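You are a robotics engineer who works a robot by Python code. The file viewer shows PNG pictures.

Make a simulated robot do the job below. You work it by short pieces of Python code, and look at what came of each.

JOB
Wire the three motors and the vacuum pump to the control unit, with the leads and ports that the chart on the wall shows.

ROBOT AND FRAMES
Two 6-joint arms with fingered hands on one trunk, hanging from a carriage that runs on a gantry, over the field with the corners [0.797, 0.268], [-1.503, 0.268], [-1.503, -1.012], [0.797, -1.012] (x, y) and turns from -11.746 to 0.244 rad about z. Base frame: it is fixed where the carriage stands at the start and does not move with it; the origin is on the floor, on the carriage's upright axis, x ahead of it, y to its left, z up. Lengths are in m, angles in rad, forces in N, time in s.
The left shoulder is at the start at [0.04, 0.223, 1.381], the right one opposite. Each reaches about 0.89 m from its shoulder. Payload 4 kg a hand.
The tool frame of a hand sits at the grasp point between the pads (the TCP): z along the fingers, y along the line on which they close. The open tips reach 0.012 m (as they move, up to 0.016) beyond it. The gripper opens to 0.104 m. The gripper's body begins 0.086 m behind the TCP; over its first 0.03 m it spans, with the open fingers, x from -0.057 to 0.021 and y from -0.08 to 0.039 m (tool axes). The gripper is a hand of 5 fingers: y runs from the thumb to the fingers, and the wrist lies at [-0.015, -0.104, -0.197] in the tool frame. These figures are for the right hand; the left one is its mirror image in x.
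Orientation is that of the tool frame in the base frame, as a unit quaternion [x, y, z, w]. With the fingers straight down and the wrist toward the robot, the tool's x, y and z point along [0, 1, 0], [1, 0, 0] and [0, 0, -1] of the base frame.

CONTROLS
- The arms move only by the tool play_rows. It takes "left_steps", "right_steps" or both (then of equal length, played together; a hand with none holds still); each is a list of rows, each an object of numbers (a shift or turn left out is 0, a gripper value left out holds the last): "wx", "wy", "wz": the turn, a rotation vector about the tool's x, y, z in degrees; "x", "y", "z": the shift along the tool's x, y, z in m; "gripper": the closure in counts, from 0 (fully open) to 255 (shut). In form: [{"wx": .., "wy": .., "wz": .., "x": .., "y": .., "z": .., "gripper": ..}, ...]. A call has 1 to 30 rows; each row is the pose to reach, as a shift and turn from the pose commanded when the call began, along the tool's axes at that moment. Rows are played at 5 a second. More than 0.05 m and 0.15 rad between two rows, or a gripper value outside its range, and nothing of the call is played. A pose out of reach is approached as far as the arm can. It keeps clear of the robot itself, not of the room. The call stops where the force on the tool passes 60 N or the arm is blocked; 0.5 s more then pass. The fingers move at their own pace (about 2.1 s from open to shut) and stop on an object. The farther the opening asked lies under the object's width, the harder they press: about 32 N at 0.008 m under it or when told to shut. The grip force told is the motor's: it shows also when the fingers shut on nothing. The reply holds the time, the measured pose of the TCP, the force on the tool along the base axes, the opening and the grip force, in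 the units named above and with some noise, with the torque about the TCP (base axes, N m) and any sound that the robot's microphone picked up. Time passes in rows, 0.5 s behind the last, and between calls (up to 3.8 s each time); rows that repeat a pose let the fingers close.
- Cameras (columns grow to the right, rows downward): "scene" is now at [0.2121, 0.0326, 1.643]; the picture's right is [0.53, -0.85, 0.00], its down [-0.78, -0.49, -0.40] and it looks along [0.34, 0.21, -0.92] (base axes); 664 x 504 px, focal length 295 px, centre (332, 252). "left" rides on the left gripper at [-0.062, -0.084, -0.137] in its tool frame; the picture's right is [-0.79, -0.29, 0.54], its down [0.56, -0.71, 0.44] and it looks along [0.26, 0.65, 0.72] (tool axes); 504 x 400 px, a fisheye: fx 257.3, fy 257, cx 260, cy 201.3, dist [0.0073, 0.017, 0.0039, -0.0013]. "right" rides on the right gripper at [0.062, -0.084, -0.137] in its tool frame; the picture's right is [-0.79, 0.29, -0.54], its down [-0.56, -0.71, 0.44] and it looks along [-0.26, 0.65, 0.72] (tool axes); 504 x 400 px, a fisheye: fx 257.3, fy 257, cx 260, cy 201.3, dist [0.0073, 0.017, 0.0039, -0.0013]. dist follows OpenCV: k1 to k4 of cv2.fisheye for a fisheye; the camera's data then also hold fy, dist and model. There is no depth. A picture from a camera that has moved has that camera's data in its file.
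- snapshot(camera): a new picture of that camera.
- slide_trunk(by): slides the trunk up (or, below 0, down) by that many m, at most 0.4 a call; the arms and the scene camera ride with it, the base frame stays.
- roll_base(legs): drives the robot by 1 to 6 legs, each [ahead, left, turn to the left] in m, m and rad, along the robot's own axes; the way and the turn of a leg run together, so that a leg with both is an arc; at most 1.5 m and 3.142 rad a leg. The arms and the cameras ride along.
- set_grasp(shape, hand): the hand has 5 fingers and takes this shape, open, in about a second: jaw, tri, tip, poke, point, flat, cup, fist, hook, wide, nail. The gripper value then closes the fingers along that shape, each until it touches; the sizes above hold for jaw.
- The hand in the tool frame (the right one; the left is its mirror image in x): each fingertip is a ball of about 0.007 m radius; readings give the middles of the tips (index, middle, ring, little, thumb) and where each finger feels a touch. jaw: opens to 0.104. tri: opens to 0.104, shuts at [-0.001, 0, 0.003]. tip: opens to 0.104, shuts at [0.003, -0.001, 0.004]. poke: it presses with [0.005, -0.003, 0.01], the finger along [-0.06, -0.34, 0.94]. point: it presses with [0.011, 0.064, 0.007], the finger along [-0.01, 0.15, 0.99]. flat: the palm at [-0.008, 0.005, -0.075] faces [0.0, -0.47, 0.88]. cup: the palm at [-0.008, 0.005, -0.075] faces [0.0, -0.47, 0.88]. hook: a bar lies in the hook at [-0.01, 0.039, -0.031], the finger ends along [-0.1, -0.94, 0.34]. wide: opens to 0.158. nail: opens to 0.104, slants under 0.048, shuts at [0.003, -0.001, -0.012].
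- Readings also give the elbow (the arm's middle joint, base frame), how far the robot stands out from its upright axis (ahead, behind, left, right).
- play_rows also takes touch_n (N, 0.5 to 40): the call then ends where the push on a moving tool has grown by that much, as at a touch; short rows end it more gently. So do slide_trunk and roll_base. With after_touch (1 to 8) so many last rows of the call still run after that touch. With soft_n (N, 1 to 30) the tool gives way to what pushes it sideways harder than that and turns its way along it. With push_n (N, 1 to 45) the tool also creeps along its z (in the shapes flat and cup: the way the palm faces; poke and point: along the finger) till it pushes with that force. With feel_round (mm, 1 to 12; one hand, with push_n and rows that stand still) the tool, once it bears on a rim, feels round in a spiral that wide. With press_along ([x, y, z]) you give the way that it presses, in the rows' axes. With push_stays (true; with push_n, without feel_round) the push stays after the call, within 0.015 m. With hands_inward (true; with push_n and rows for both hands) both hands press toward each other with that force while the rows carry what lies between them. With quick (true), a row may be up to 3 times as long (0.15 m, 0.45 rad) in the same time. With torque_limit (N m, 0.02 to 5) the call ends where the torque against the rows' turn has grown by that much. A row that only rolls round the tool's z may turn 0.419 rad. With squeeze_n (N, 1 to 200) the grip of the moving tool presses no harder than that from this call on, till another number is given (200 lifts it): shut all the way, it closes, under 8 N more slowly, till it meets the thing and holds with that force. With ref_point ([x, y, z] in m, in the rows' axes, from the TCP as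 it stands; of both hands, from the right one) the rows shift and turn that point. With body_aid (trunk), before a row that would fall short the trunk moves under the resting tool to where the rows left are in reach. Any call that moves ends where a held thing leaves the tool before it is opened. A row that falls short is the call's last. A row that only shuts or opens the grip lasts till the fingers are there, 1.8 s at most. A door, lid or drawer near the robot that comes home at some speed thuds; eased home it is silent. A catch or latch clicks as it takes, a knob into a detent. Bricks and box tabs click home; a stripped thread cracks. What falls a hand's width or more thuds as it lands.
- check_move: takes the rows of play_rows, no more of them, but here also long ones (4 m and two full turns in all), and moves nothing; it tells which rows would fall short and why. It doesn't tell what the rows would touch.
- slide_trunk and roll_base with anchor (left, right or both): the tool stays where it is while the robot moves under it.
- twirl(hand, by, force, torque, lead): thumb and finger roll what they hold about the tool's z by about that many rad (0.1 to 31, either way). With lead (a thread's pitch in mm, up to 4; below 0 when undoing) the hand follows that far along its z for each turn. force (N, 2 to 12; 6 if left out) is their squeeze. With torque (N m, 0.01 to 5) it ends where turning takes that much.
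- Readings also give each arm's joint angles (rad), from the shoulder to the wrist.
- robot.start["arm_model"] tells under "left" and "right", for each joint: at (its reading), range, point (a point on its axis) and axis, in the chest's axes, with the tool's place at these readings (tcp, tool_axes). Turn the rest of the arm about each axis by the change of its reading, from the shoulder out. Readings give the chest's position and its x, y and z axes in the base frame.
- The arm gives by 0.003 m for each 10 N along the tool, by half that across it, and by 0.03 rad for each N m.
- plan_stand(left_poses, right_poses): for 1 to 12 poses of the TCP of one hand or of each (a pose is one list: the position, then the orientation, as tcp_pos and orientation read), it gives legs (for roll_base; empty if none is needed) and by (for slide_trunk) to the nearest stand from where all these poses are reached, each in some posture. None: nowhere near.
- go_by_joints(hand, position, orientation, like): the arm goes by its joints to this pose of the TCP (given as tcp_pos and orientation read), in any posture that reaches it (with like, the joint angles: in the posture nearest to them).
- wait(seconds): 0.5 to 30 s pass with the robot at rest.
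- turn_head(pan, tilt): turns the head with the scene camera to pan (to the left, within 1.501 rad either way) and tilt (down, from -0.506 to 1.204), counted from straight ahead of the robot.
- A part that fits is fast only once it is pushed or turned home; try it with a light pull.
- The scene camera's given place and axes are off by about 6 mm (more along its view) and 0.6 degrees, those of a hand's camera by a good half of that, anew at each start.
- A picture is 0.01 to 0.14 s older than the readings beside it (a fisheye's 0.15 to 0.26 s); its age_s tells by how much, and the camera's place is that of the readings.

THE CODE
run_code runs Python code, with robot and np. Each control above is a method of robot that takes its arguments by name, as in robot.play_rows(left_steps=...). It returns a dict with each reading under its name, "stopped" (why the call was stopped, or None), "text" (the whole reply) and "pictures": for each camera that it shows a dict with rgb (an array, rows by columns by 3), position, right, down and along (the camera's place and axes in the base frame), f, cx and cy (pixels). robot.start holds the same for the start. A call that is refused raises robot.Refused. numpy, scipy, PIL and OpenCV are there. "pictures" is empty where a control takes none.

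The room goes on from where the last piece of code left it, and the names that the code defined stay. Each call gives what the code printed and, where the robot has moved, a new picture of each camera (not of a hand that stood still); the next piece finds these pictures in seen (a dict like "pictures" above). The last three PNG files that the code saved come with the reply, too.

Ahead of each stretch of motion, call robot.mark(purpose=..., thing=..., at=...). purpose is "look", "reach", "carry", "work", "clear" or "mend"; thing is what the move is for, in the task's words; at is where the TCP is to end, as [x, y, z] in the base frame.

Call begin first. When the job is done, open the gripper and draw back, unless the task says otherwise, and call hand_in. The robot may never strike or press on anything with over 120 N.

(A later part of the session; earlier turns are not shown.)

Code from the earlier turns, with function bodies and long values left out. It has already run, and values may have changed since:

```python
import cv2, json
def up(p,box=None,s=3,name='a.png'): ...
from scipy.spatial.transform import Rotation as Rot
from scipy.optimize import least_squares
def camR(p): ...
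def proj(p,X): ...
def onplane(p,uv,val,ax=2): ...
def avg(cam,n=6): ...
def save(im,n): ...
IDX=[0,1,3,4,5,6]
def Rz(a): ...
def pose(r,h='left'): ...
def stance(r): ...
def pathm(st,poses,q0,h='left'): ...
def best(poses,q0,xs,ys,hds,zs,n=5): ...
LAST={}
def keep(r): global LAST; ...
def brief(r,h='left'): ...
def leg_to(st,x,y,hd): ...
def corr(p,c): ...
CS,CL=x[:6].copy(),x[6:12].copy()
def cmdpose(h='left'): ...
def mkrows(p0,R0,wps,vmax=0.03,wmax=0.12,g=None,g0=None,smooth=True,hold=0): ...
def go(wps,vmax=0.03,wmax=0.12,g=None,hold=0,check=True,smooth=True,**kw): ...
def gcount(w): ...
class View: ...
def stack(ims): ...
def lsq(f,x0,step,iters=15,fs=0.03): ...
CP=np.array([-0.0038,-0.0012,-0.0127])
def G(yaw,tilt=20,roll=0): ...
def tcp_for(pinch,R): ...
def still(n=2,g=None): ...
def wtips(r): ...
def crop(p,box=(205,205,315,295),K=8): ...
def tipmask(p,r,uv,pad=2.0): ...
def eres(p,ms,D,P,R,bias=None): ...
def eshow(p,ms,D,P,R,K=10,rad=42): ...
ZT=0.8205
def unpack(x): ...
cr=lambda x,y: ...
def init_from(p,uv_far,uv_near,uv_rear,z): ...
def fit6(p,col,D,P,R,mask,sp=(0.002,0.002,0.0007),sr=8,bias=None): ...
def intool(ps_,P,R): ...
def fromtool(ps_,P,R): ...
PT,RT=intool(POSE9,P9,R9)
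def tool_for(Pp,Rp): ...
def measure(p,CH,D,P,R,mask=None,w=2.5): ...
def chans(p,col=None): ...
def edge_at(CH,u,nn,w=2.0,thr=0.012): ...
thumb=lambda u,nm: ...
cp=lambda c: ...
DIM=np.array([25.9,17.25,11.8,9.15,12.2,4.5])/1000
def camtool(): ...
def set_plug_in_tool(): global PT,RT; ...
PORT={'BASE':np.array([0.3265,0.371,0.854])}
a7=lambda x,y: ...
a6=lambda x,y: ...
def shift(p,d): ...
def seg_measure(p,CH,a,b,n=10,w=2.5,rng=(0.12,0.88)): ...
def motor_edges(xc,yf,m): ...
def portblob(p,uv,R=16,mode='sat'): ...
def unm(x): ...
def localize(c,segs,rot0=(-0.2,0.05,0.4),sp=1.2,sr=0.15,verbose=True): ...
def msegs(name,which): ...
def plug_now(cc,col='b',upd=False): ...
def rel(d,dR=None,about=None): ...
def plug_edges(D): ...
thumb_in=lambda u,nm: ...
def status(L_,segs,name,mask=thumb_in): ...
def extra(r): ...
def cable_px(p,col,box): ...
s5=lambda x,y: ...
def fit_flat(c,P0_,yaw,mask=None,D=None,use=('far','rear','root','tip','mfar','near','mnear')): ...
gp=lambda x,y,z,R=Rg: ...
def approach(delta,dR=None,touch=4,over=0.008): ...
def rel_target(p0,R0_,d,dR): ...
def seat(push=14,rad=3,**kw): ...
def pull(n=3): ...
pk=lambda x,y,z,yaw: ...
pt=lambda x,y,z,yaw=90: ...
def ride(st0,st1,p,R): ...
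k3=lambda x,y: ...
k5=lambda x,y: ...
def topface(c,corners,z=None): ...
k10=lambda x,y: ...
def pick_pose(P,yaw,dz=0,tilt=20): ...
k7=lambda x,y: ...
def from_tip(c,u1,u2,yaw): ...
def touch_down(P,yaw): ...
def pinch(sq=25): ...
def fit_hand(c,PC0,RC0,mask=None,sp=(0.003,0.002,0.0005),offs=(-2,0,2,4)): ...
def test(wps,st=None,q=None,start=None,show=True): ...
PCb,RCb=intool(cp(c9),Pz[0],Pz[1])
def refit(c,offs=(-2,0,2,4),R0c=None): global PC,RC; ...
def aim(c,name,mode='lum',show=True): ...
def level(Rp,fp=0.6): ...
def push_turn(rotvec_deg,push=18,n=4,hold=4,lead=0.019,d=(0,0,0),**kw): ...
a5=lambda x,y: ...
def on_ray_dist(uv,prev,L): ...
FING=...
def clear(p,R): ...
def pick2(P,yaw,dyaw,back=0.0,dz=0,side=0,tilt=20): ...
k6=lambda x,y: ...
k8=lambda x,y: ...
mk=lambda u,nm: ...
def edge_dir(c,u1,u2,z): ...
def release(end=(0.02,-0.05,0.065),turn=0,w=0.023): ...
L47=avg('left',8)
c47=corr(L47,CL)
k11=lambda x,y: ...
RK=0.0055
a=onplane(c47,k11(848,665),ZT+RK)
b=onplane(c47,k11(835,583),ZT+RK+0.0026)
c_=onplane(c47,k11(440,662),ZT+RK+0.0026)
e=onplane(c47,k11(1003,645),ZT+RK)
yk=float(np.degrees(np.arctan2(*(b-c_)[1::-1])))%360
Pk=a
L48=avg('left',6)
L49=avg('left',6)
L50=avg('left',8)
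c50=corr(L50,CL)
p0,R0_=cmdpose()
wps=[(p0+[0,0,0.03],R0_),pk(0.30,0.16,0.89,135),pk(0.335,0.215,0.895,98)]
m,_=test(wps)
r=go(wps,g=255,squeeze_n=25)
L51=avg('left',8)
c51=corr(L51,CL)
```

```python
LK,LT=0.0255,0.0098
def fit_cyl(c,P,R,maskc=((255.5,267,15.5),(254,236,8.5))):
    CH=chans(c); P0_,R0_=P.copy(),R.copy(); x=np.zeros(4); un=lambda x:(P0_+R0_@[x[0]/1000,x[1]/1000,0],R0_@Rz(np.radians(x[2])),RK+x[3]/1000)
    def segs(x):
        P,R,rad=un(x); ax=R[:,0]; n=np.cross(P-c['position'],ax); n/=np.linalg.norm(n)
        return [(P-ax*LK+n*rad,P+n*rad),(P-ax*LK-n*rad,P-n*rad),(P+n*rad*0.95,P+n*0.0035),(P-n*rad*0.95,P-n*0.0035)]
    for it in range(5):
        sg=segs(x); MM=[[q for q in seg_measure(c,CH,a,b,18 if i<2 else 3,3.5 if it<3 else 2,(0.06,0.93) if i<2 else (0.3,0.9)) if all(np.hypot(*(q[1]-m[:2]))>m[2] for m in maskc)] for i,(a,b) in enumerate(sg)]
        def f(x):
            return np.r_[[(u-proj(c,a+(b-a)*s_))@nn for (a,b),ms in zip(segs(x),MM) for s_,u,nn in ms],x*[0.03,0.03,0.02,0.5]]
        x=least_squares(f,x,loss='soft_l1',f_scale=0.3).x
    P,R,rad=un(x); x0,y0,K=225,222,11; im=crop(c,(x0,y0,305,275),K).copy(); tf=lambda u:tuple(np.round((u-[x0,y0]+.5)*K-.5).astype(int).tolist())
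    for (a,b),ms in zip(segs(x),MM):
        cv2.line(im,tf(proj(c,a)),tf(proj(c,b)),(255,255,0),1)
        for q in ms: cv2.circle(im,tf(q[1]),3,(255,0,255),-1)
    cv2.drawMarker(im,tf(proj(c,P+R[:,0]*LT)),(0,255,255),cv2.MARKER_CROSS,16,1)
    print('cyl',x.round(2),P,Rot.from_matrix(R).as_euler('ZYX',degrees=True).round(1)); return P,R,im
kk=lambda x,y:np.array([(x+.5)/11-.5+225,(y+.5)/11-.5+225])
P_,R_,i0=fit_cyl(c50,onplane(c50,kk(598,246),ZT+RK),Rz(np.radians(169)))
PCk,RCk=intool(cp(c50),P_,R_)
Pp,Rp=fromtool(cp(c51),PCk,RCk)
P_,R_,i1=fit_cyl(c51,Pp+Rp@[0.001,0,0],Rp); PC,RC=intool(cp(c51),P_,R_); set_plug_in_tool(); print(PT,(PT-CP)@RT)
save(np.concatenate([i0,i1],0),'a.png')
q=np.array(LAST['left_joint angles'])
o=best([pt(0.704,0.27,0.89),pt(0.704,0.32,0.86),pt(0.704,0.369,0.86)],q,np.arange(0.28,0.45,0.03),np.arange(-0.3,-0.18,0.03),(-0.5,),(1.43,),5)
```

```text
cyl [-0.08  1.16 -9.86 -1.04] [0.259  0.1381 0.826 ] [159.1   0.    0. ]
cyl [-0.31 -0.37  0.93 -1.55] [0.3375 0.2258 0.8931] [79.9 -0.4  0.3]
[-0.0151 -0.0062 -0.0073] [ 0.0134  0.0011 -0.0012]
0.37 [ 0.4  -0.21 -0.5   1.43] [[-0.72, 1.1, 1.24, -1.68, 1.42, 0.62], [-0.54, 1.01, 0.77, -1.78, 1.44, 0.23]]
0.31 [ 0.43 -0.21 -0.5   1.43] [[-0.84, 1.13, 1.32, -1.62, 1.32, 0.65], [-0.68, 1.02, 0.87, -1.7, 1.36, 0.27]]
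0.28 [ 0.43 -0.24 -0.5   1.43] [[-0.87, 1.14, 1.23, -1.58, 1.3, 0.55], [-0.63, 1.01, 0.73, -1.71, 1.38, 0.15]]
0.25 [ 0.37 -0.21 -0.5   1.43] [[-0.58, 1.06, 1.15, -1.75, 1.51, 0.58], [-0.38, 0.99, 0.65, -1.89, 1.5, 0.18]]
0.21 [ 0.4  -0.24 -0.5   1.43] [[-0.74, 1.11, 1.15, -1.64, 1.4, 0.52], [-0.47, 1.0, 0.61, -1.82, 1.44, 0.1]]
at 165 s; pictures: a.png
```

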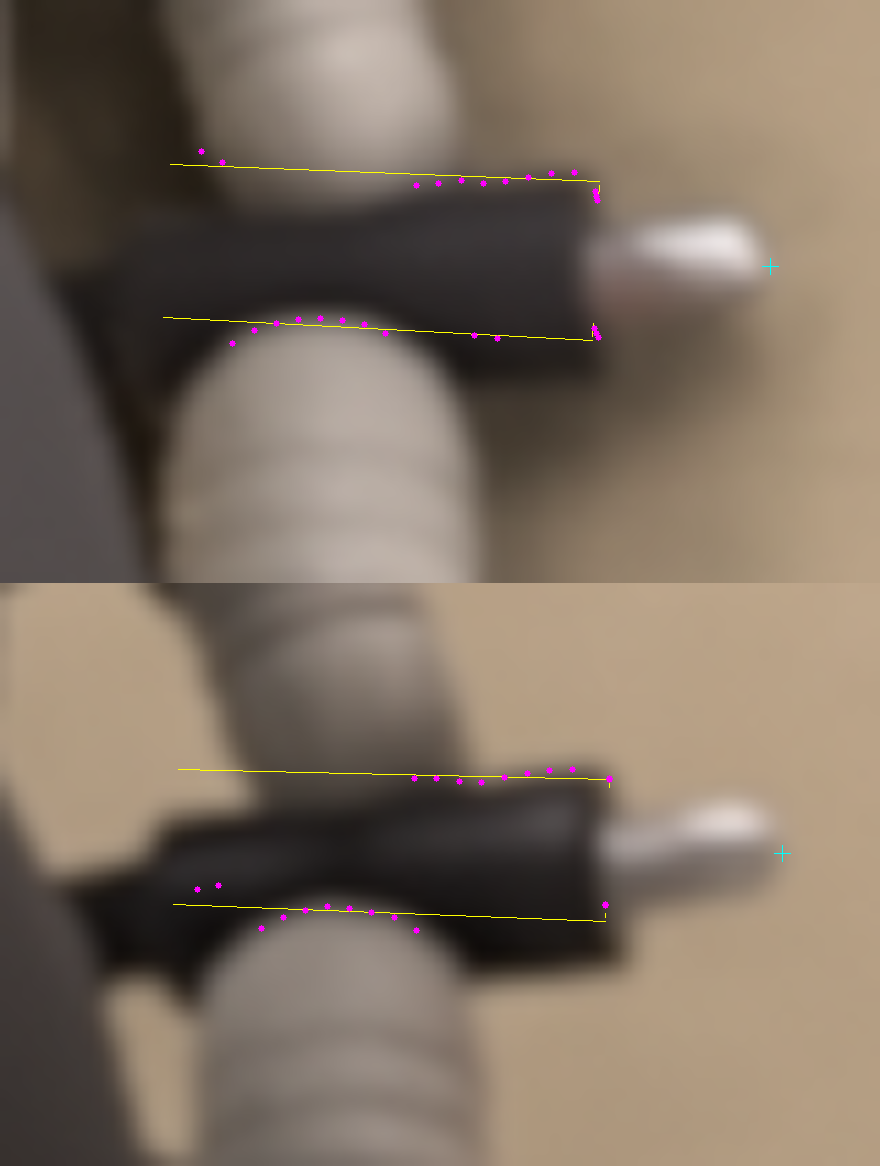

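```python
from PIL import Image
c52=avg('left',4)
s=robot.snapshot(camera='scene')
Image.fromarray(s['pictures']['scene']['rgb']).resize((1328,1008),Image.LANCZOS).save('s.png')
im=crop(c52,(225,225,315,280),11); save(im,'a.png')
Image.fromarray(np.clip(c52['rgb'],0,255).astype(np.uint8)).resize((1260,1000),Image.LANCZOS).save('b.png')
print(LAST['text'])
```

```text
clock: 164.6
left_tcp_pos: [0.3356, 0.2146, 0.8815]
left_orientation: [0.792, -0.585, -0.124, -0.123]
left_ft_force: [0.7, 0.1, 0.2]
left_moment: [-0.01, 0.0, 0.02]
left_width: 0.0041
left_finger_force: 11.2
left_shape: nail
left_fingertips: [[-0.0063, 0.0055, -0.0123], [0.0096, -0.0022, -0.0589], [0.0271, -0.0044, -0.066], [0.0431, -0.0064, -0.07], [0.0006, -0.0129, -0.013]]
left_touch: [[-0.005, 0.0037, -0.0109], -, -, -, [-0.001, -0.0074, -0.0107]]
left_joint angles: [-0.372, 1.037, 0.0, 0.991, -1.979, 1.628, 0.354]
left_elbow: [0.2049, 0.1697, 1.2531]
right_tcp_pos: [0.265, -0.9408, 1.0905]
right_orientation: [0.86, 0.511, 0.0, 0.0]
right_ft_force: [-0.5, 0.4, -0.4]
right_moment: [0.01, -0.04, 0.02]
right_width: 0.1038
right_finger_force: 0.0
right_shape: jaw
right_fingertips: [[0.0109, 0.0583, 0.0027], [-0.0109, 0.0588, 0.0035], [-0.0314, 0.0585, 0.0006], [-0.0547, 0.0556, -0.0184], [-0.0003, -0.059, 0.0023]]
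right_joint angles: [0.449, 0.445, 0.0, 1.625, 0.44, -1.422, 0.023]
right_elbow: [-0.052, -0.7058, 1.1634]
left joints allow a turn about the tool's z of: [1.396, -1.222]
trunk travel left (down, up): [-0.683, 0.117]
robot x, y, heading: [-0.0508, -0.2856, -0.501]
stands out: [0.668, 0.094, 0.737, 0.487]
chest position: [-0.0503, -0.2847, 1.4297]
chest axes: [[0.8777, -0.4792, 0.0], [0.4792, 0.8777, 0.0001], [-0.0001, 0.0, 1.0]]
head pan, tilt: [0.848, 1.098]
at 165 s; pictures: s.png, a.png, b.png
```

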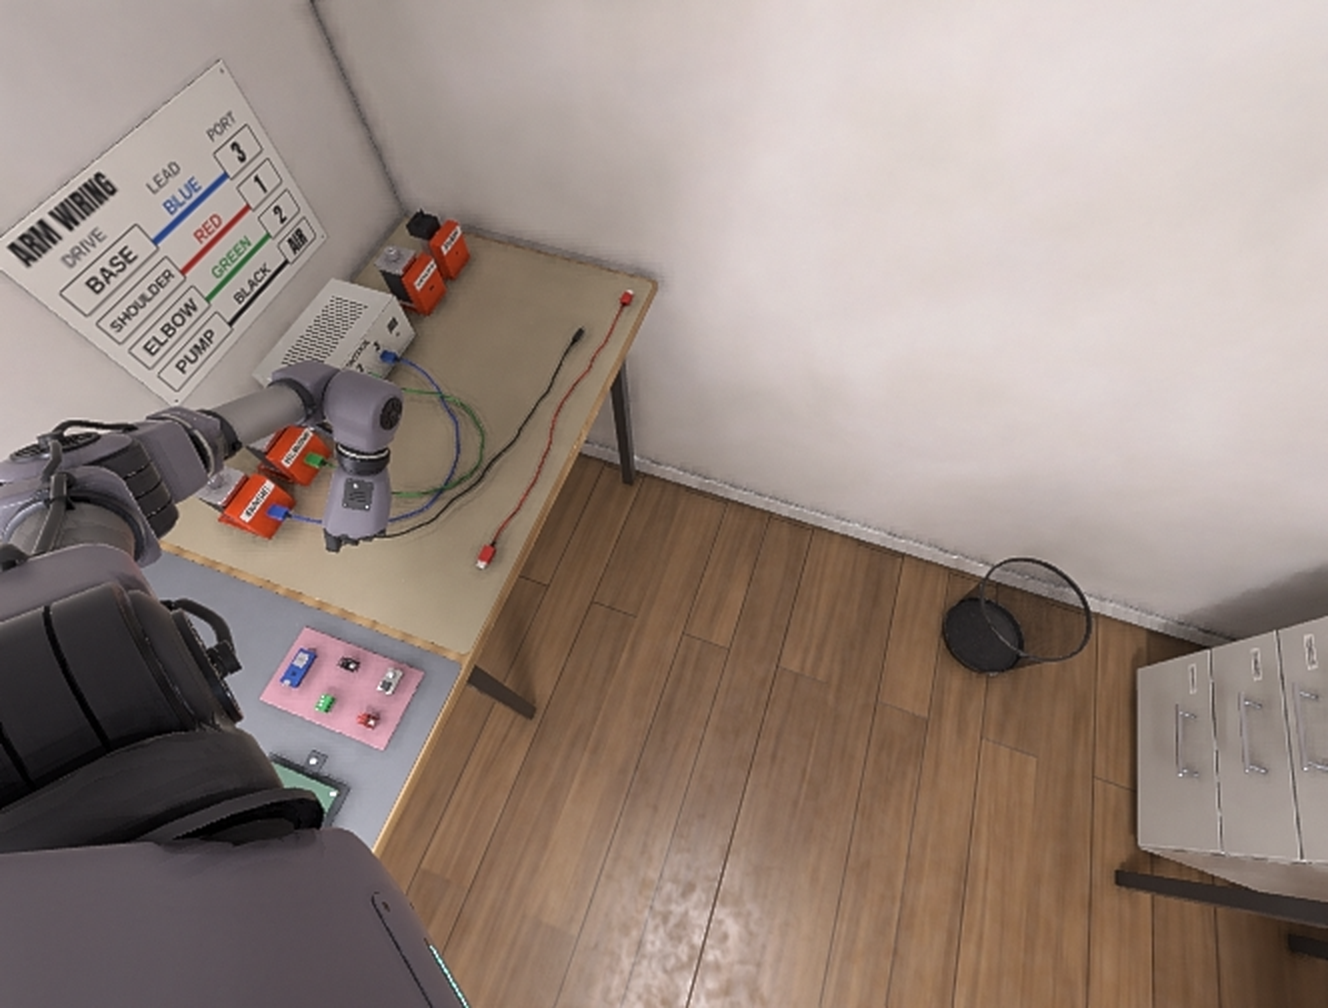

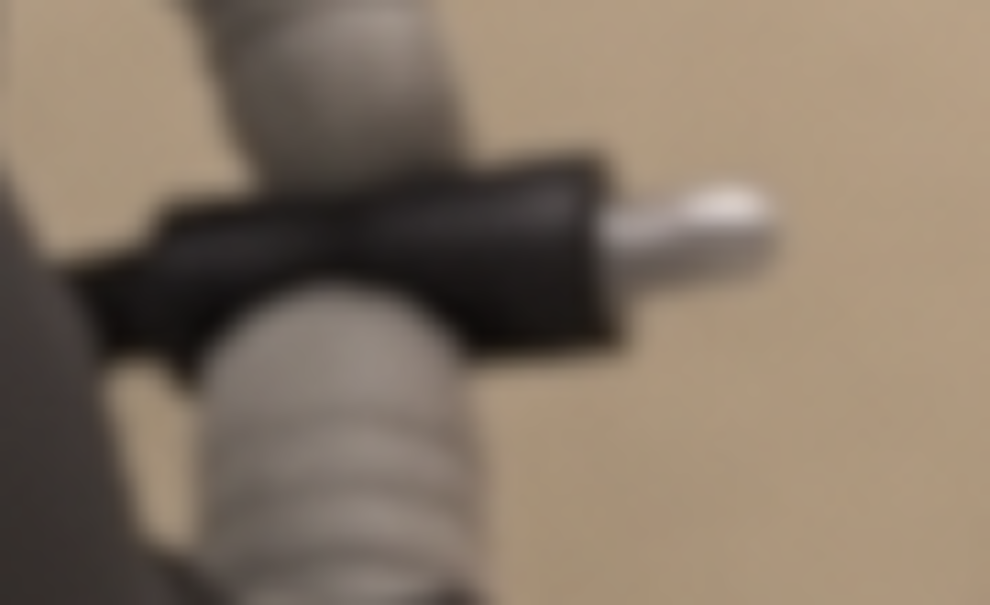

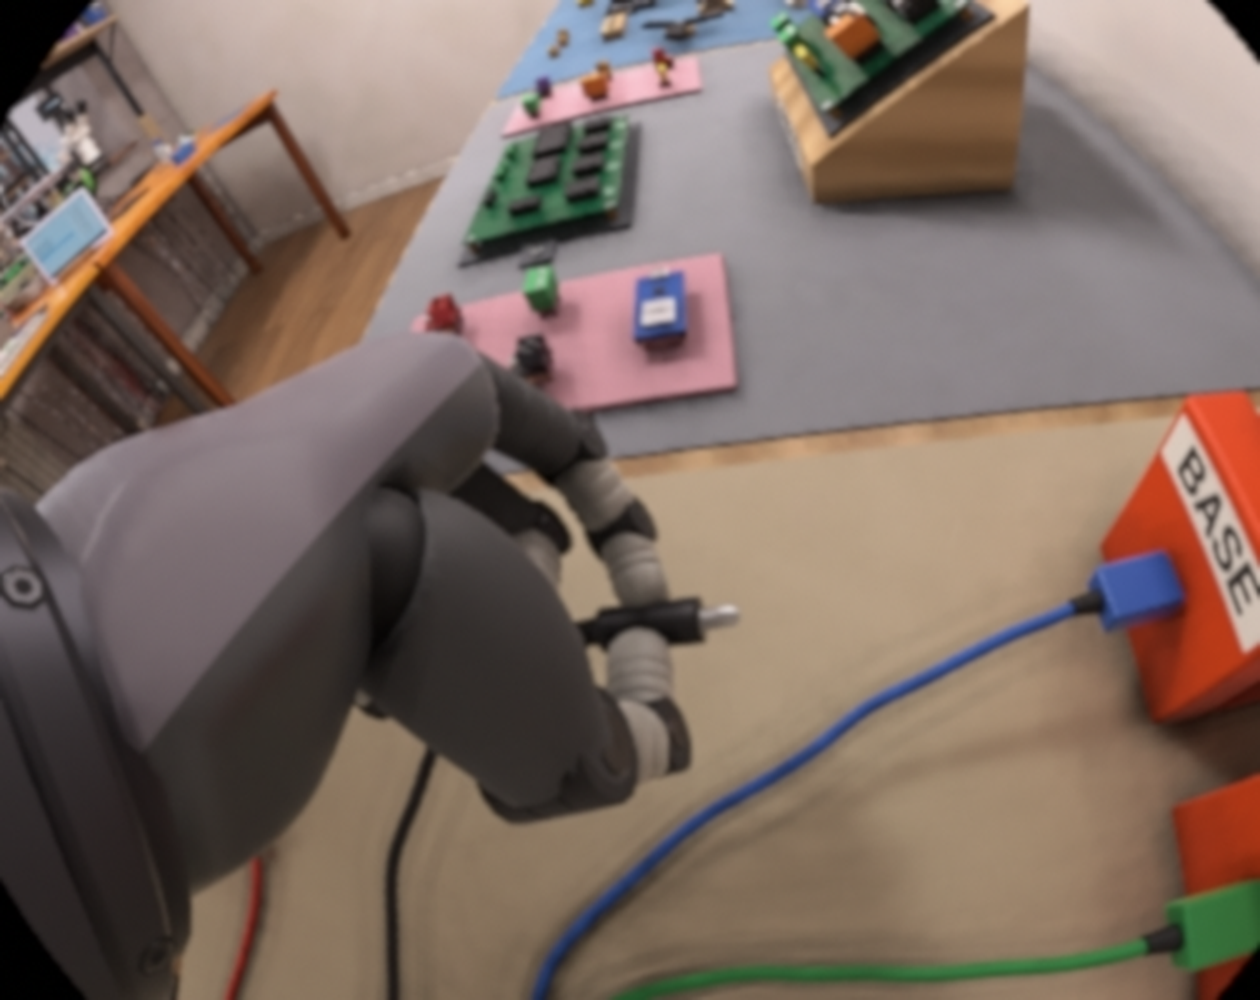

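```python
print(np.allclose(c51['position'],c52['position'],atol=0.01), c51['position'],c52['position'],c50['position'])
c52c=corr(c52,CL)
print(c52c['position'])
def ray(p,uv,_r=globals()['ray']): return _r(p,uv)
# on table
Pf=onplane(c50,kk(598,246),ZT+RK); a_=onplane(c50,kk(135,183),ZT+RK+0.0035); b_=onplane(c50,kk(590,148),ZT+RK+0.0035)
yaw_t=np.arctan2(*(b_-a_)[[1,0]]); print('table',Pf,np.degrees(yaw_t),np.linalg.norm(b_-a_))
PCt,RCt=intool(cp(c50),Pf,Rz(yaw_t))
PTt,RTt=fromtool(camtool(),PCt,RCt); print('in tool',PTt,RTt[:,0])
mid=(np.array([-0.005, 0.0037, -0.0109])+[-0.001, -0.0074, -0.0107])/2
print('touch mid rel. to plug',RTt.T@(mid-PTt))
# lifted: 5 dof fit with priors
def fit_black(c,front,tip,e0,e1,P0c,R0c,mid=None,show=True):
    P0,R0=fromtool(cp(c),P0c,R0c)
    def un(x): return P0+R0@(x[:3]/1000),R0@Rot.from_euler('ZY',x[3:5],degrees=True).as_matrix()
    def f(x):
        P,R=un(x); ax=R[:,0]; n=np.cross(P-c['position'],ax); n/=np.linalg.norm(n)
        if proj(c,P+n*RK)[1]>proj(c,P)[1]: n=-n
        A,B=proj(c,P-ax*LK+n*RK),proj(c,P+n*RK); t=(B-A)/np.linalg.norm(B-A); nn=np.array([-t[1],t[0]])
        A2,B2=proj(c,P),proj(c,P+ax*LT)
        out=list((A2-front)/0.5)+[(tip-B2)@nn/0.5,(tip-B2)@t/1.5,(e0-A)@nn/0.5,(e1-B)@nn/0.5]+list(x/[2,1,1.5,2,3])
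        return np.array(out)
    o=least_squares(f,np.zeros(5)); P,R=un(o.x); print('x',o.x.round(2),'res',o.fun.round(1)); return P,R
P_,R_=fit_black(c52c,kk(612,250),kk(778,222),kk(165,205),kk(605,153),PCt,RCt)
print(P_,Rot.from_matrix(R_).as_euler('ZYX',degrees=True).round(1))
PC,RC=intool(cp(c52c),P_,R_); set_plug_in_tool(); print(PT,RT[:,0],'touch mid',RT.T@(mid-PT))
```

```text
True [0.4042 0.2449 1.0352] [0.4057 0.246  1.0359] [0.2497 0.2074 0.9682]
[0.4042 0.2449 1.0352]
table [0.2591 0.1393 0.826 ] 166.40040294094072 0.026389576426913836
in tool [-0.0144 -0.0067 -0.0075] [-0.8797 -0.3475  0.3248]
touch mid rel. to plug [-0.0128  0.0004 -0.0009]
x [ 0.65 -0.05 -0.34  1.94 -2.09] res [-0.2 -0.3 -0.9 -0.4  0.1  0.5  0.3 -0.  -0.2  1.  -0.7]
[0.3383 0.2259 0.8927] [88.1 -2.6  0.2]
[-0.0149 -0.007  -0.0069] [-0.9022 -0.3173  0.2924] touch mid [-0.0135  0.0009 -0.    ]
at 165 s; pictures: none, as the robot has not moved
```

```python
st0=stance(LAST); p0,R0=cmdpose(); q0=np.array(LAST['left_joint angles'])
pre=pt(0.7038,0.3687-0.045-LT,0.8605,90); fin=pt(0.7038,0.3687,0.859,90)
print(pre[0],fin[0],clear(*fin))
for x in (0.30,0.32,0.34,0.36,0.38,0.40):
    for y in (-0.25,-0.23,-0.21):
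        st=(x,y,-0.5,1.43); p1=p0+[x-st0[0],y-st0[1],0]
        rows,poses=mkrows(p1,R0,[pre,fin,(fin[0]+[0,-0.005,0.022],fin[1]),(fin[0]+[0.02,-0.05,0.065],fin[1])])
        m,qs=pathm(st,poses,q0); print(x,y,round(m,2),p1.round(3),qs[-4][IDX].round(2) if m>-1 else None)
```

```text
[0.7015 0.3003 0.8492] [0.7015 0.3551 0.8477] [(np.float64(-3.5), ('thumb', 'unit')), (np.float64(8.5), ('idx', 'unit')), (np.float64(22.7), ('wrist', 'unit'))]
0.3 -0.25 -1 [0.686 0.249 0.882] None
0.3 -0.23 -0.21 [0.686 0.269 0.882] [-0.05  1.    0.41 -2.17  1.57 -0.08]
0.3 -0.21 -0.02 [0.686 0.289 0.882] [-0.15  1.01  0.57 -2.09  1.6   0.03]
0.32 -0.25 -1 [0.706 0.249 0.882] None
0.32 -0.23 0.01 [0.706 0.269 0.882] [-0.22  1.02  0.55 -2.04  1.56 -0.01]
0.32 -0.21 0.12 [0.706 0.289 0.882] [-0.29  1.03  0.69 -1.98  1.58  0.09]
0.34 -0.25 -0.05 [0.726 0.249 0.882] [-0.31  1.04  0.56 -1.96  1.52 -0.04]
0.34 -0.23 0.16 [0.726 0.269 0.882] [-0.35  1.03  0.64 -1.94  1.53  0.04]
0.34 -0.21 0.25 [0.726 0.289 0.882] [-0.41  1.05  0.76 -1.9   1.53  0.13]
0.36 -0.25 0.12 [0.746 0.249 0.882] [-0.43  1.05  0.64 -1.87  1.48 -0.  ]
0.36 -0.23 0.21 [0.746 0.269 0.882] [-0.49  1.07  0.76 -1.83  1.48  0.1 ]
0.36 -0.21 0.37 [0.746 0.289 0.882] [-0.49  1.05  0.82 -1.84  1.49  0.15]
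0.38 -0.25 0.18 [0.766 0.249 0.882] [-0.57  1.08  0.75 -1.77  1.44  0.05]
0.38 -0.23 0.34 [0.766 0.269 0.882] [-0.58  1.07  0.81 -1.77  1.43  0.11]
0.38 -0.21 0.37 [0.766 0.289 0.882] [-0.62  1.08  0.91 -1.75  1.43  0.19]
0.4 -0.25 0.24 [0.786 0.249 0.882] [-0.66  1.08  0.79 -1.71  1.38  0.07]
0.4 -0.23 0.23 [0.786 0.269 0.882] [-0.71  1.1   0.9  -1.69  1.38  0.15]
0.4 -0.21 0.23 [0.786 0.289 0.882] [-0.73  1.11  0.98 -1.68  1.37  0.23]
at 165 s; pictures: none, as the robot has not moved
```

```python
PTb,RTb=fromtool(camtool(),PCb,RCb); print(PTb,RTb[:,0])
Rb=Rz(np.pi/2)@RTb.T; pb=np.array([0.5987,0.3687,0.859])-Rb@PTb; print(clear(pb,Rb))
print(FING)
for nm,(p,R) in (('usb',(pb,Rb)),('blk',fin)):
    print(nm,[(p+R@np.array(v[:3])).round(4).tolist()+[v[3]] for v in FING['thumb']], Rot.from_matrix(R).as_quat().round(3))
```

```text
[-0.0134 -0.0047 -0.0069] [-0.9186 -0.1766  0.3539]
[(np.float64(0.4), ('thumb', 'unit')), (np.float64(3.4), ('idx', 'unit')), (np.float64(22.2), ('mid', 'unit'))]
{'idx': [(-0.008, 0.02, -0.012, 0.008), (-0.01, 0.038, -0.016, 0.0095), (-0.01, 0.052, -0.038, 0.011), (-0.011, 0.03, -0.085, 0.014)], 'mid': [(0.01, 0.008, -0.027, 0.009), (0.01, 0.037, -0.03, 0.011), (0.01, 0.03, -0.085, 0.014)], 'ring': [(0.028, 0.005, -0.035, 0.009), (0.03, 0.034, -0.036, 0.011), (0.031, 0.026, -0.088, 0.014)], 'lit': [(0.045, 0.0, -0.042, 0.009), (0.049, 0.024, -0.042, 0.011), (0.05, 0.02, -0.093, 0.014)], 'thumb': [(0, -0.023, -0.013, 0.008), (0, -0.042, -0.022, 0.011), (0, -0.05, -0.06, 0.016), (0, -0.045, -0.1, 0.02)], 'cam': [(-0.062, -0.084, -0.137, 0.025), (-0.03, -0.09, -0.16, 0.02)], 'wrist': [(0.015, -0.104, -0.197, 0.055), (0.015, -0.05, -0.125, 0.04), (0.015, 0.0, -0.1, 0.035)]}
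usb [[0.6193, 0.3575, 0.8598, 0.008], [0.6386, 0.3576, 0.8681, 0.011], [0.649, 0.3456, 0.9036, 0.016], [0.6468, 0.3306, 0.9409, 0.02]] [ 0.754 -0.631 -0.142 -0.116]
blk [[0.724, 0.3586, 0.861, 0.008], [0.7426, 0.362, 0.8703, 0.011], [0.7524, 0.3534, 0.9069, 0.016], [0.75, 0.3401, 0.9449, 0.02]] [ 0.804 -0.575 -0.11  -0.103]
at 165 s; pictures: none, as the robot has not moved
```

```python
im=crop(c52c,(220,225,320,335),9).copy()
P_,R_=fromtool(cp(c52c),PC,RC); tf9=lambda u:tuple(np.round((u-[220,225]+.5)*9-.5).astype(int).tolist())
ptool,Rtool=cmdpose()
for ky,kz in ((-0.033,-0.02),(-0.033,-0.024),(-0.036,-0.03)):
    Xc=camtool()[1].T@(np.array([0,ky,kz])-camtool()[0]); X=c52c['position']+camR(c52c)@Xc
    cv2.drawMarker(im,tf9(proj(c52c,X)),(0,255,0),cv2.MARKER_CROSS,14,1); d=np.linalg.norm(Xc)
    for uv in ((276,298),(275,288),(271,281)):
        Y=c52c['position']+ray(c52c,np.array(uv,float))/np.linalg.norm(ray(c52c,np.array(uv,float)))*d
        print(ky,kz,uv,(R_.T@(Y-P_)*1000).round(1))
for uv in ((276,298),(275,288),(271,281)): cv2.drawMarker(im,tf9(np.array(uv)),(255,0,0),cv2.MARKER_CROSS,14,1)
save(im,'a.png')
```

```text
-0.033 -0.02 (276, 298) [ -2.  -33.1   6.6]
-0.033 -0.02 (275, 288) [ -2.1 -27.7   8. ]
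-0.033 -0.02 (271, 281) [ -3.9 -24.    9.5]
-0.033 -0.024 (276, 298) [ -1.3 -33.8   9.8]
-0.033 -0.024 (275, 288) [ -1.4 -28.6  11.1]
-0.033 -0.024 (271, 281) [ -3.2 -24.9  12.6]
-0.036 -0.03 (276, 298) [ -0.1 -35.2  15.5]
-0.036 -0.03 (275, 288) [ -0.2 -30.2  16.8]
-0.036 -0.03 (271, 281) [ -1.8 -26.7  18.2]
at 165 s; pictures: a.png
```

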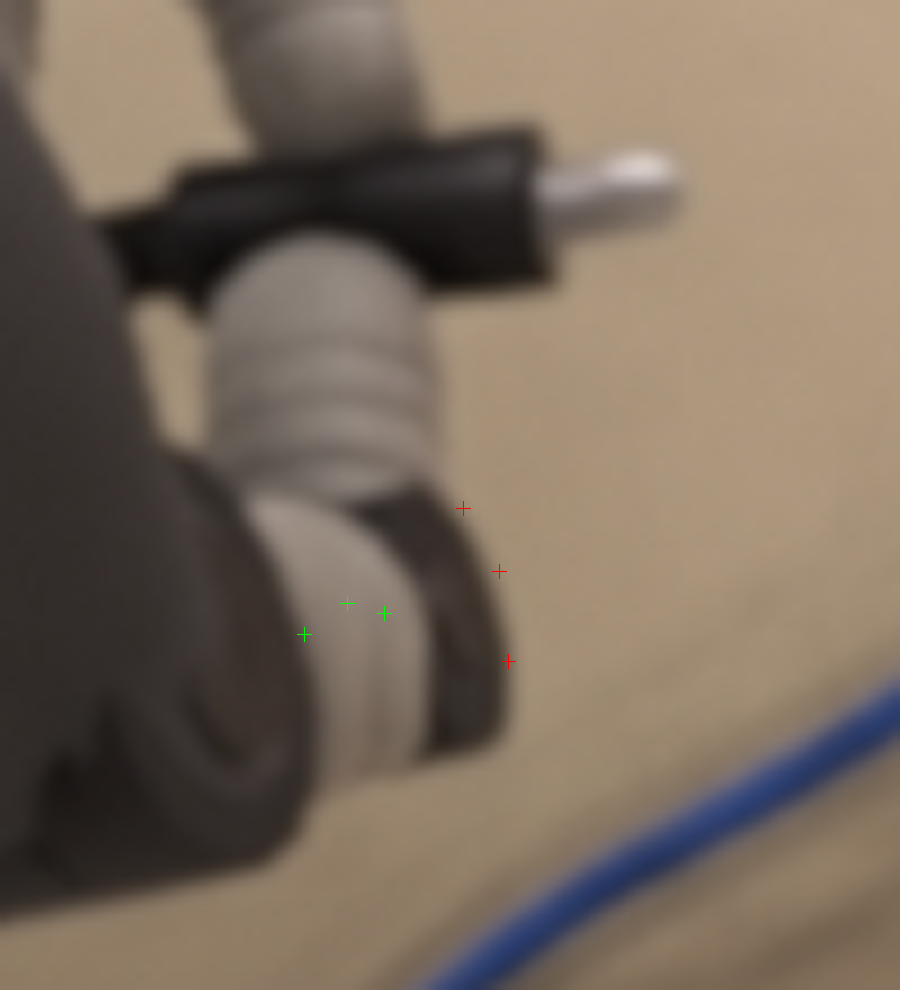

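```python
pre=pt(0.7038,0.3687-0.040-LT,0.8605,88.5)
robot.mark(purpose="carry",thing="black lead to the AIR port",at=pre[0].tolist())
r=keep(robot.roll_base(legs=[leg_to(stance(LAST),0.36,-0.21,-0.5)])); brief(r); extra(r)
if r['stopped'] is None:
    r=go([pre],vmax=0.02,hold=1); wtips(r)
    c53=corr(avg('left',4),CL)
    save(crop(c53,(225,225,315,280),11),'b.png')
    uv=proj(c53,PORT['AIR']); print(uv)
    im=crop(c53,(220,150,420,310),7).copy(); cv2.drawMarker(im,tuple(np.round((uv-[220,150]+.5)*7-.5).astype(int).tolist()),(255,0,0),cv2.MARKER_CROSS,14,1); save(im,'a.png')
```

```text
t 167.4 stop None tcp [0.7436, 0.2875, 0.8812] F [-0.1, -0.4, 0.0] M [0.0, -0.01, -0.01] w 0.0042 ff 11.6 q [-0.375, 1.037, 0.0, 0.998, -1.983, 1.627, 0.354] st [ 0.358 -0.21  -0.5    1.431]
[]
t 168.5 stop None tcp [0.7015, 0.3054, 0.8488] F [-0.2, 0.4, 0.3] M [0.0, -0.01, -0.01] w 0.0042 ff 11.7 q [-0.463, 0.997, 0.0, 0.934, -1.929, 1.513, 0.262] st [ 0.358 -0.21  -0.5    1.431]
idx [-0.0063, 0.0055, -0.0123] thumb [-0.0009, -0.0128, -0.012] world [0.6951 0.3059 0.8622] [0.7141 0.3064 0.861 ] touch [[-0.0049, 0.0028, -0.0102], None, None, None, [-0.0021, -0.0077, -0.0117]]
[360.8367 233.5351]
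at 169 s; pictures: scene, right, left, b.png, a.png
```

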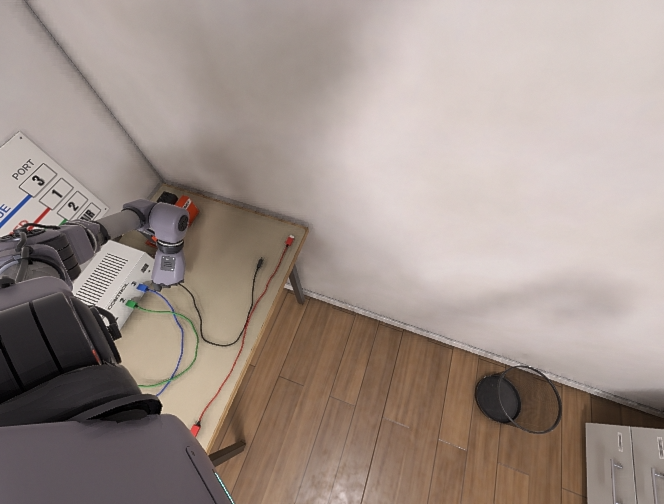

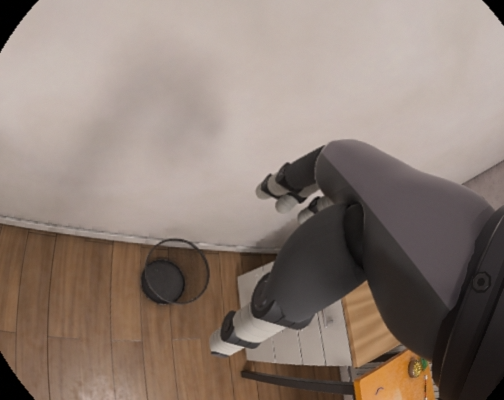

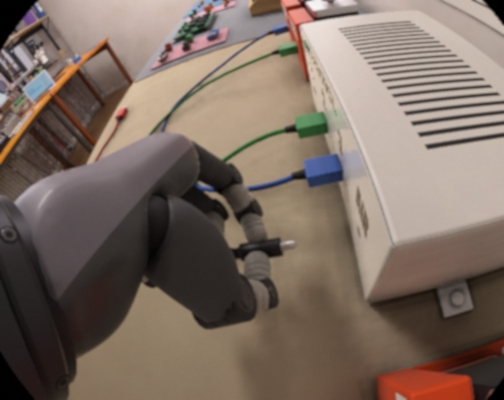

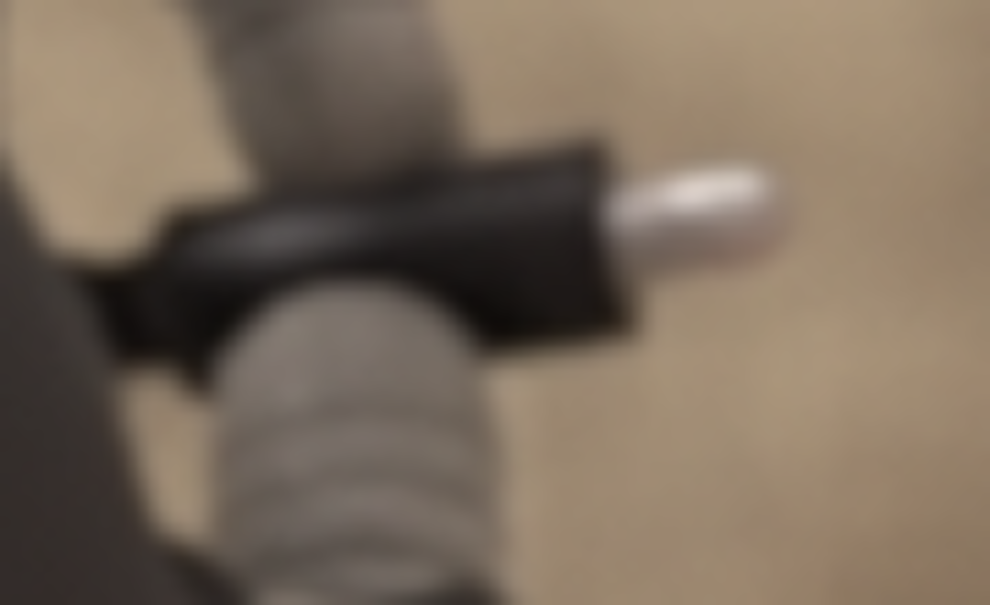

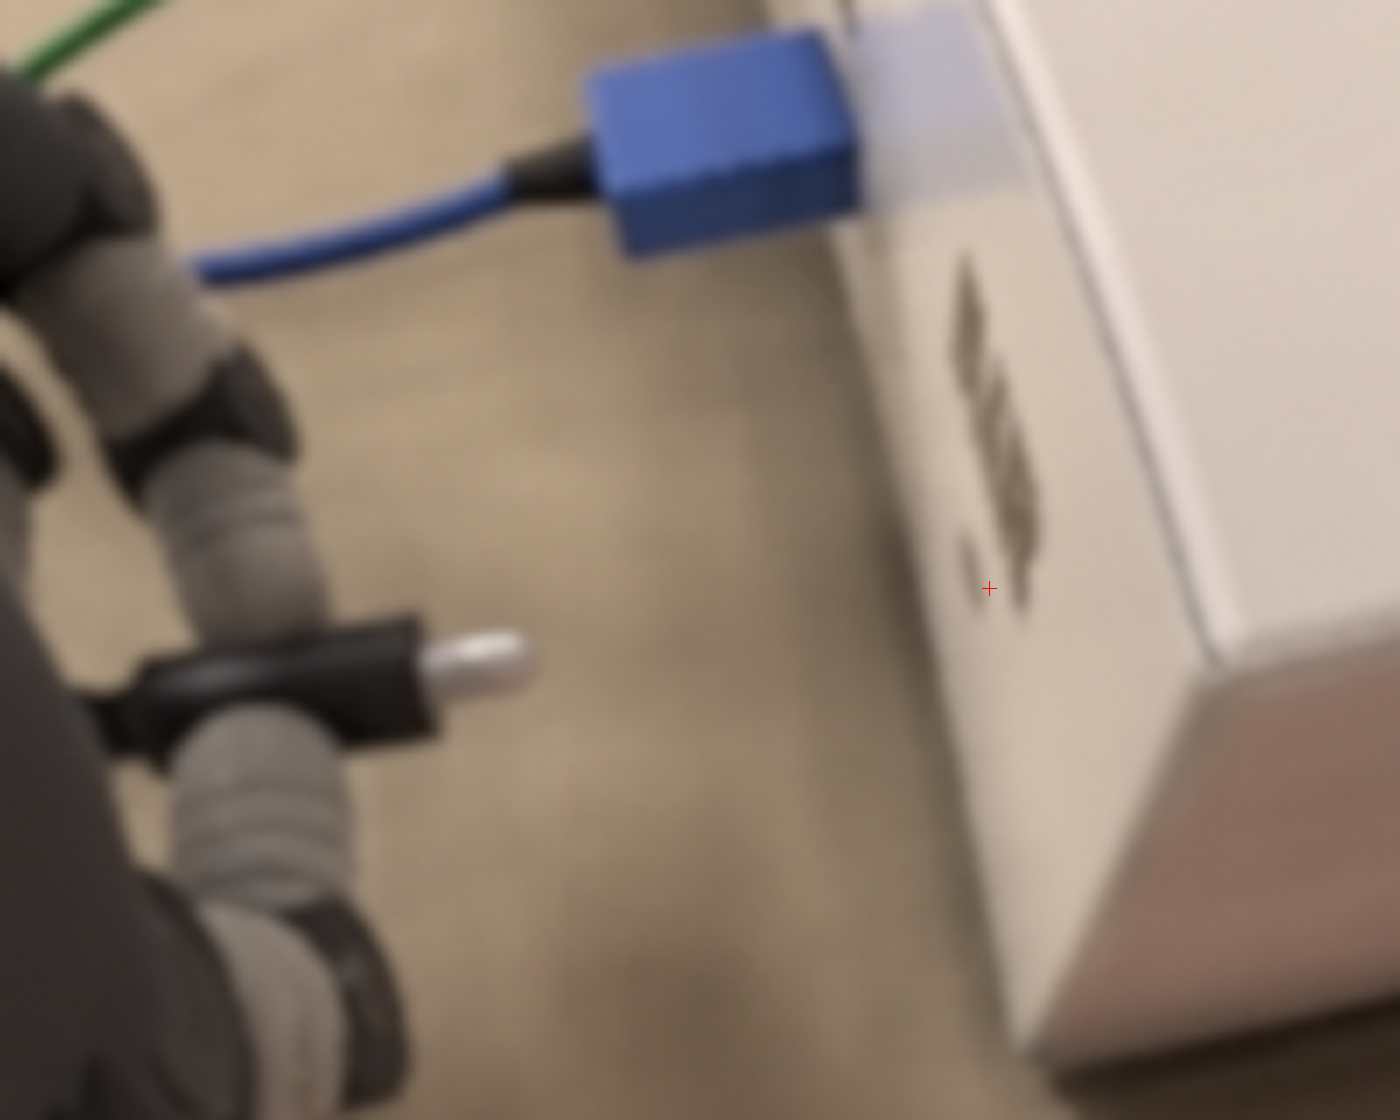

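```python
P_,R_=fit_black(c53,kk(615,235),kk(785,207),kk(165,207),kk(603,140),PC,RC)
PC,RC=intool(cp(c53),P_,R_); set_plug_in_tool(); print(PT,RT[:,0])
mid=(np.array([-0.0049, 0.0028, -0.0102])+[-0.0021, -0.0077, -0.0117])/2; print('touch mid',RT.T@(mid-PT))
DIM_usb=DIM.copy(); DIM[3]=LT
port,tip,Rp,pz=aim(c53,'AIR','lum')
u3=np.array([(972+.5)/7-.5+220,(572+.5)/7-.5+150]); print(u3,[onplane(c53,u3,z) for z in (0.856,0.8587,0.861)])
# blue plug corners as reference for height/face
c7=lambda x,y:np.array([(x+.5)/7-.5+220,(y+.5)/7-.5+150])
print('blue front top corners',[onplane(c53,c7(*q),0.8587+0.0059).round(4) for q in ((818,32),(855,145))],'bottom',onplane(c53,c7(860,208),0.8587-0.0059).round(4))
print('unit corner bottom',onplane(c53,c7(1025,1055),ZT).round(4))
```

```text
x [ 0.33  0.54  0.38  1.19 -1.34] res [-0.1  0.2 -0.4 -0.2  0.1  0.3  0.2  0.5  0.3  0.6 -0.4]
[-0.0155 -0.0066 -0.0072] [-0.9152 -0.2984  0.2711]
touch mid [-0.0132  0.0002  0.0002]
port px [360.8 233.5] [364.9 225.4] port [0.6992 0.3723 0.8587] tip [0.7039 0.3289 0.8604] ypr [89.5 -1.3  0.2] pinch z 0.8616 0.8621
[358.4286 231.2857] [array([0.701 , 0.3679, 0.856 ]), array([0.7022, 0.3675, 0.8587]), array([0.7033, 0.3671, 0.861 ])]
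blue front top corners [array([0.6423, 0.3663, 0.8646]), array([0.658 , 0.3665, 0.8646])] bottom [0.6567 0.367  0.8528]
unit corner bottom [0.7373 0.3688 0.8205]
at 169 s; pictures: a.png
```

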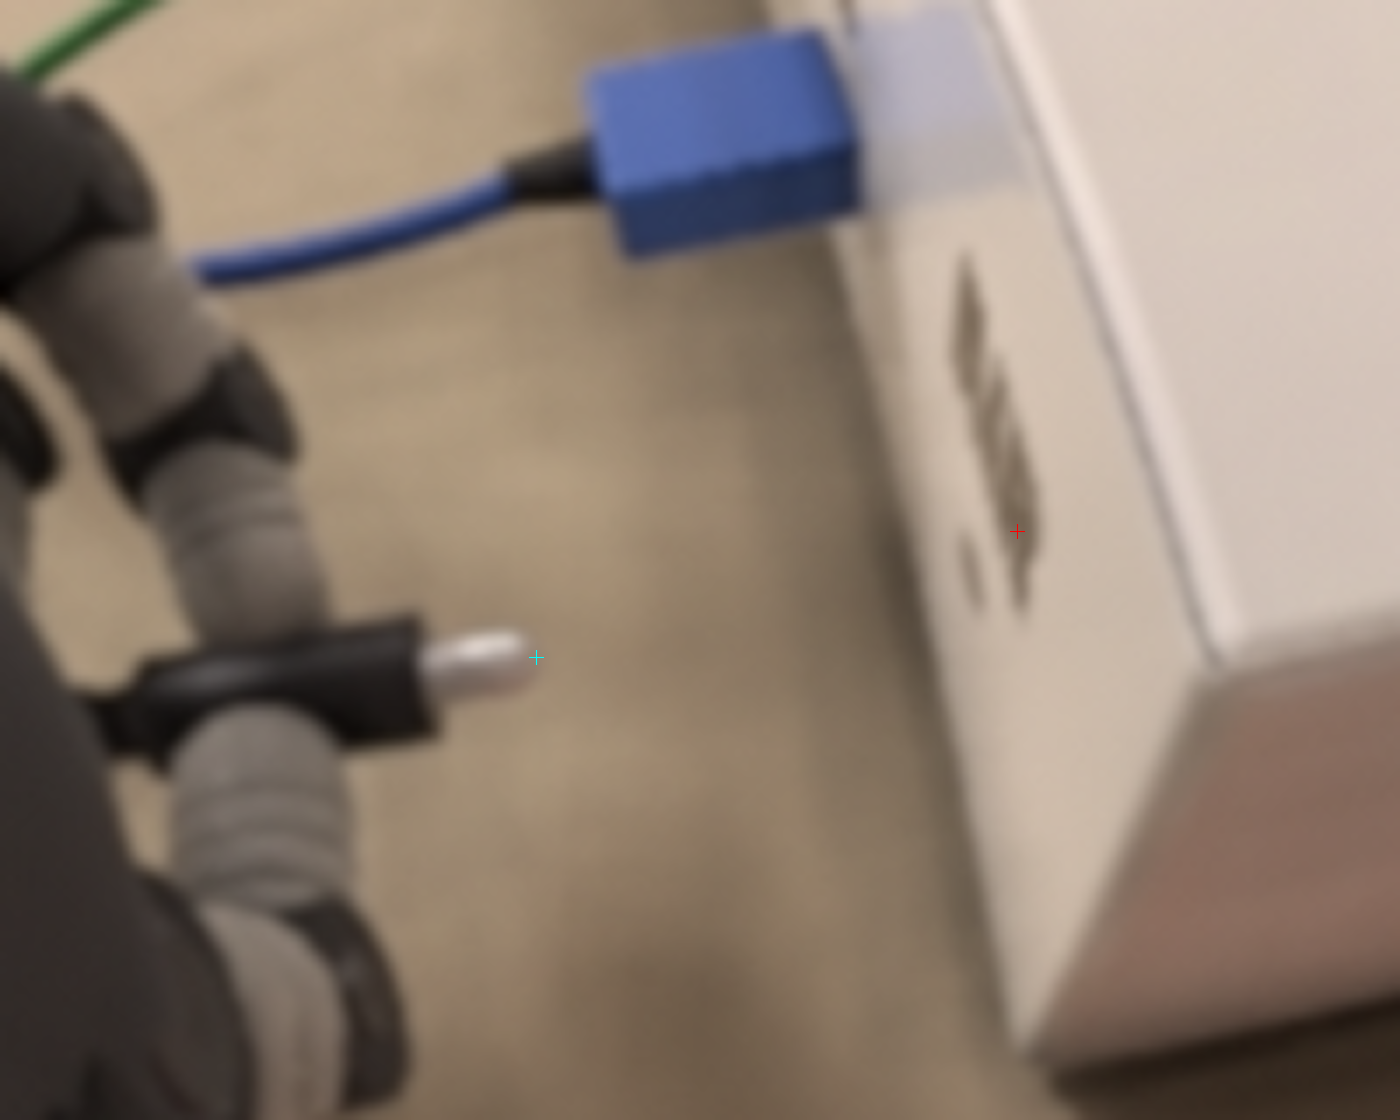

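```python
robot.mark(purpose="work",thing="black lead into the AIR port",at=(cmdpose()[0]+[-0.0016,0.049,-0.0012]).tolist())
delta=np.array([0.7023,0.3675,0.8592])-tip; print(delta)
r=approach(delta,None,touch=3,over=0.009); wtips(r)
c54=corr(avg('left',4),CL); save(crop(c54,(220,190,330,310),9),'a.png')
```

```text
[-0.0016  0.0386 -0.0012]
t 171.9 stop stopped in row 14 (left hand): the force on the tool changed by as much as was asked; the commanded pose now lies on the row's line, as far along as the tool got tcp [0.6997, 0.3444, 0.8491] F [0.9, -1.0, -0.2] M [0.05, 0.0, -0.01] w 0.0041 ff 16.2 q [-0.435, 1.004, 0.0, 0.789, -1.932, 1.489, 0.133] st [ 0.358 -0.21  -0.5    1.431]
["stopped in row 14 (left hand): the force on the tool changed by as much as was asked; the commanded pose now lies on the row's line, as far along as the tool got"]
past expected mouth (mm) [-0.2  0.4  1.5]
idx [-0.0063, 0.0055, -0.0123] thumb [-0.0005, -0.0127, -0.0132] world [0.6933 0.3449 0.8625] [0.7124 0.3446 0.8623] touch [[-0.0039, 0.0029, -0.0107], None, None, None, [-0.0023, -0.0081, -0.011]]
at 172 s; pictures: scene, left, a.png
```

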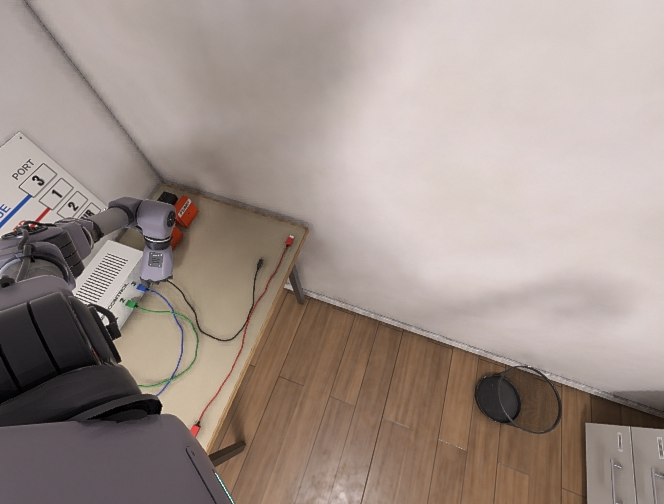

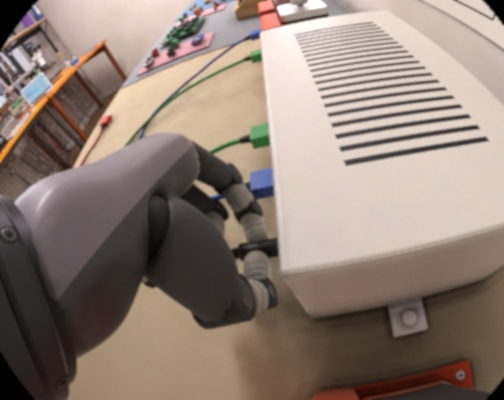

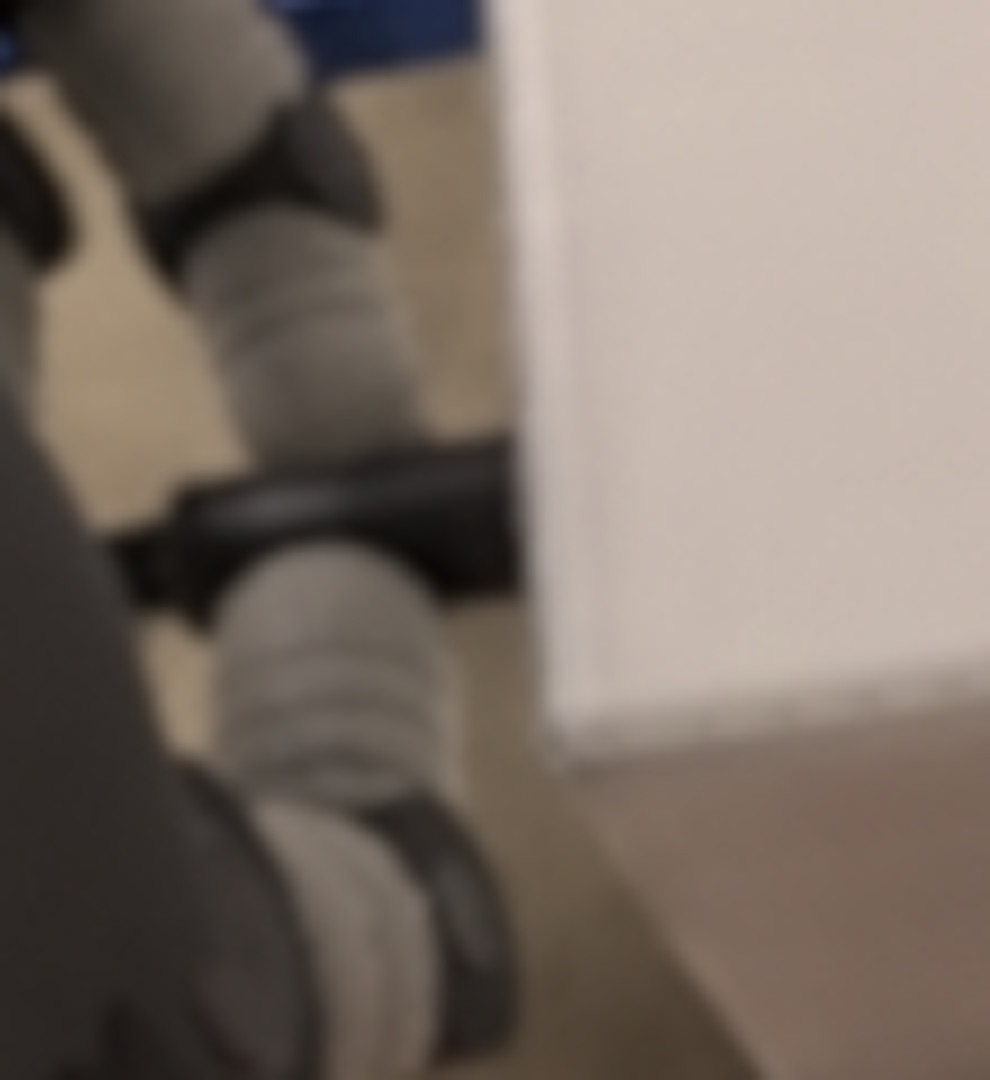

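```python
r=seat(13,3)
c55=corr(avg('left',4),CL); save(crop(c55,(220,190,330,310),9),'a.png')
```

```text
t 189.2 stop None tcp [0.701, 0.3492, 0.8476] F [1.3, -7.1, 0.1] M [0.06, 0.07, -0.08] w 0.0024 ff 25.1 q [-0.429, 1.002, 0.0, 0.792, -1.97, 1.478, 0.159] st [ 0.359 -0.212 -0.5    1.43 ]
idx [-0.0063, 0.0055, -0.0123] thumb [0.0001, -0.0124, -0.0133] world [0.6945 0.3492 0.861 ] [0.7135 0.3481 0.8608] touch [[-0.0035, 0.003, -0.0097], None, None, None, [-0.0033, -0.008, -0.0088]]
['the left tool went since the first touch: [0.0014, 0.0018, -0.0005]']
moved [ 1.3  4.8 -1.5] turned [ 2.2 -0.4 -0.6]
at 189 s; pictures: scene, left, a.png
```

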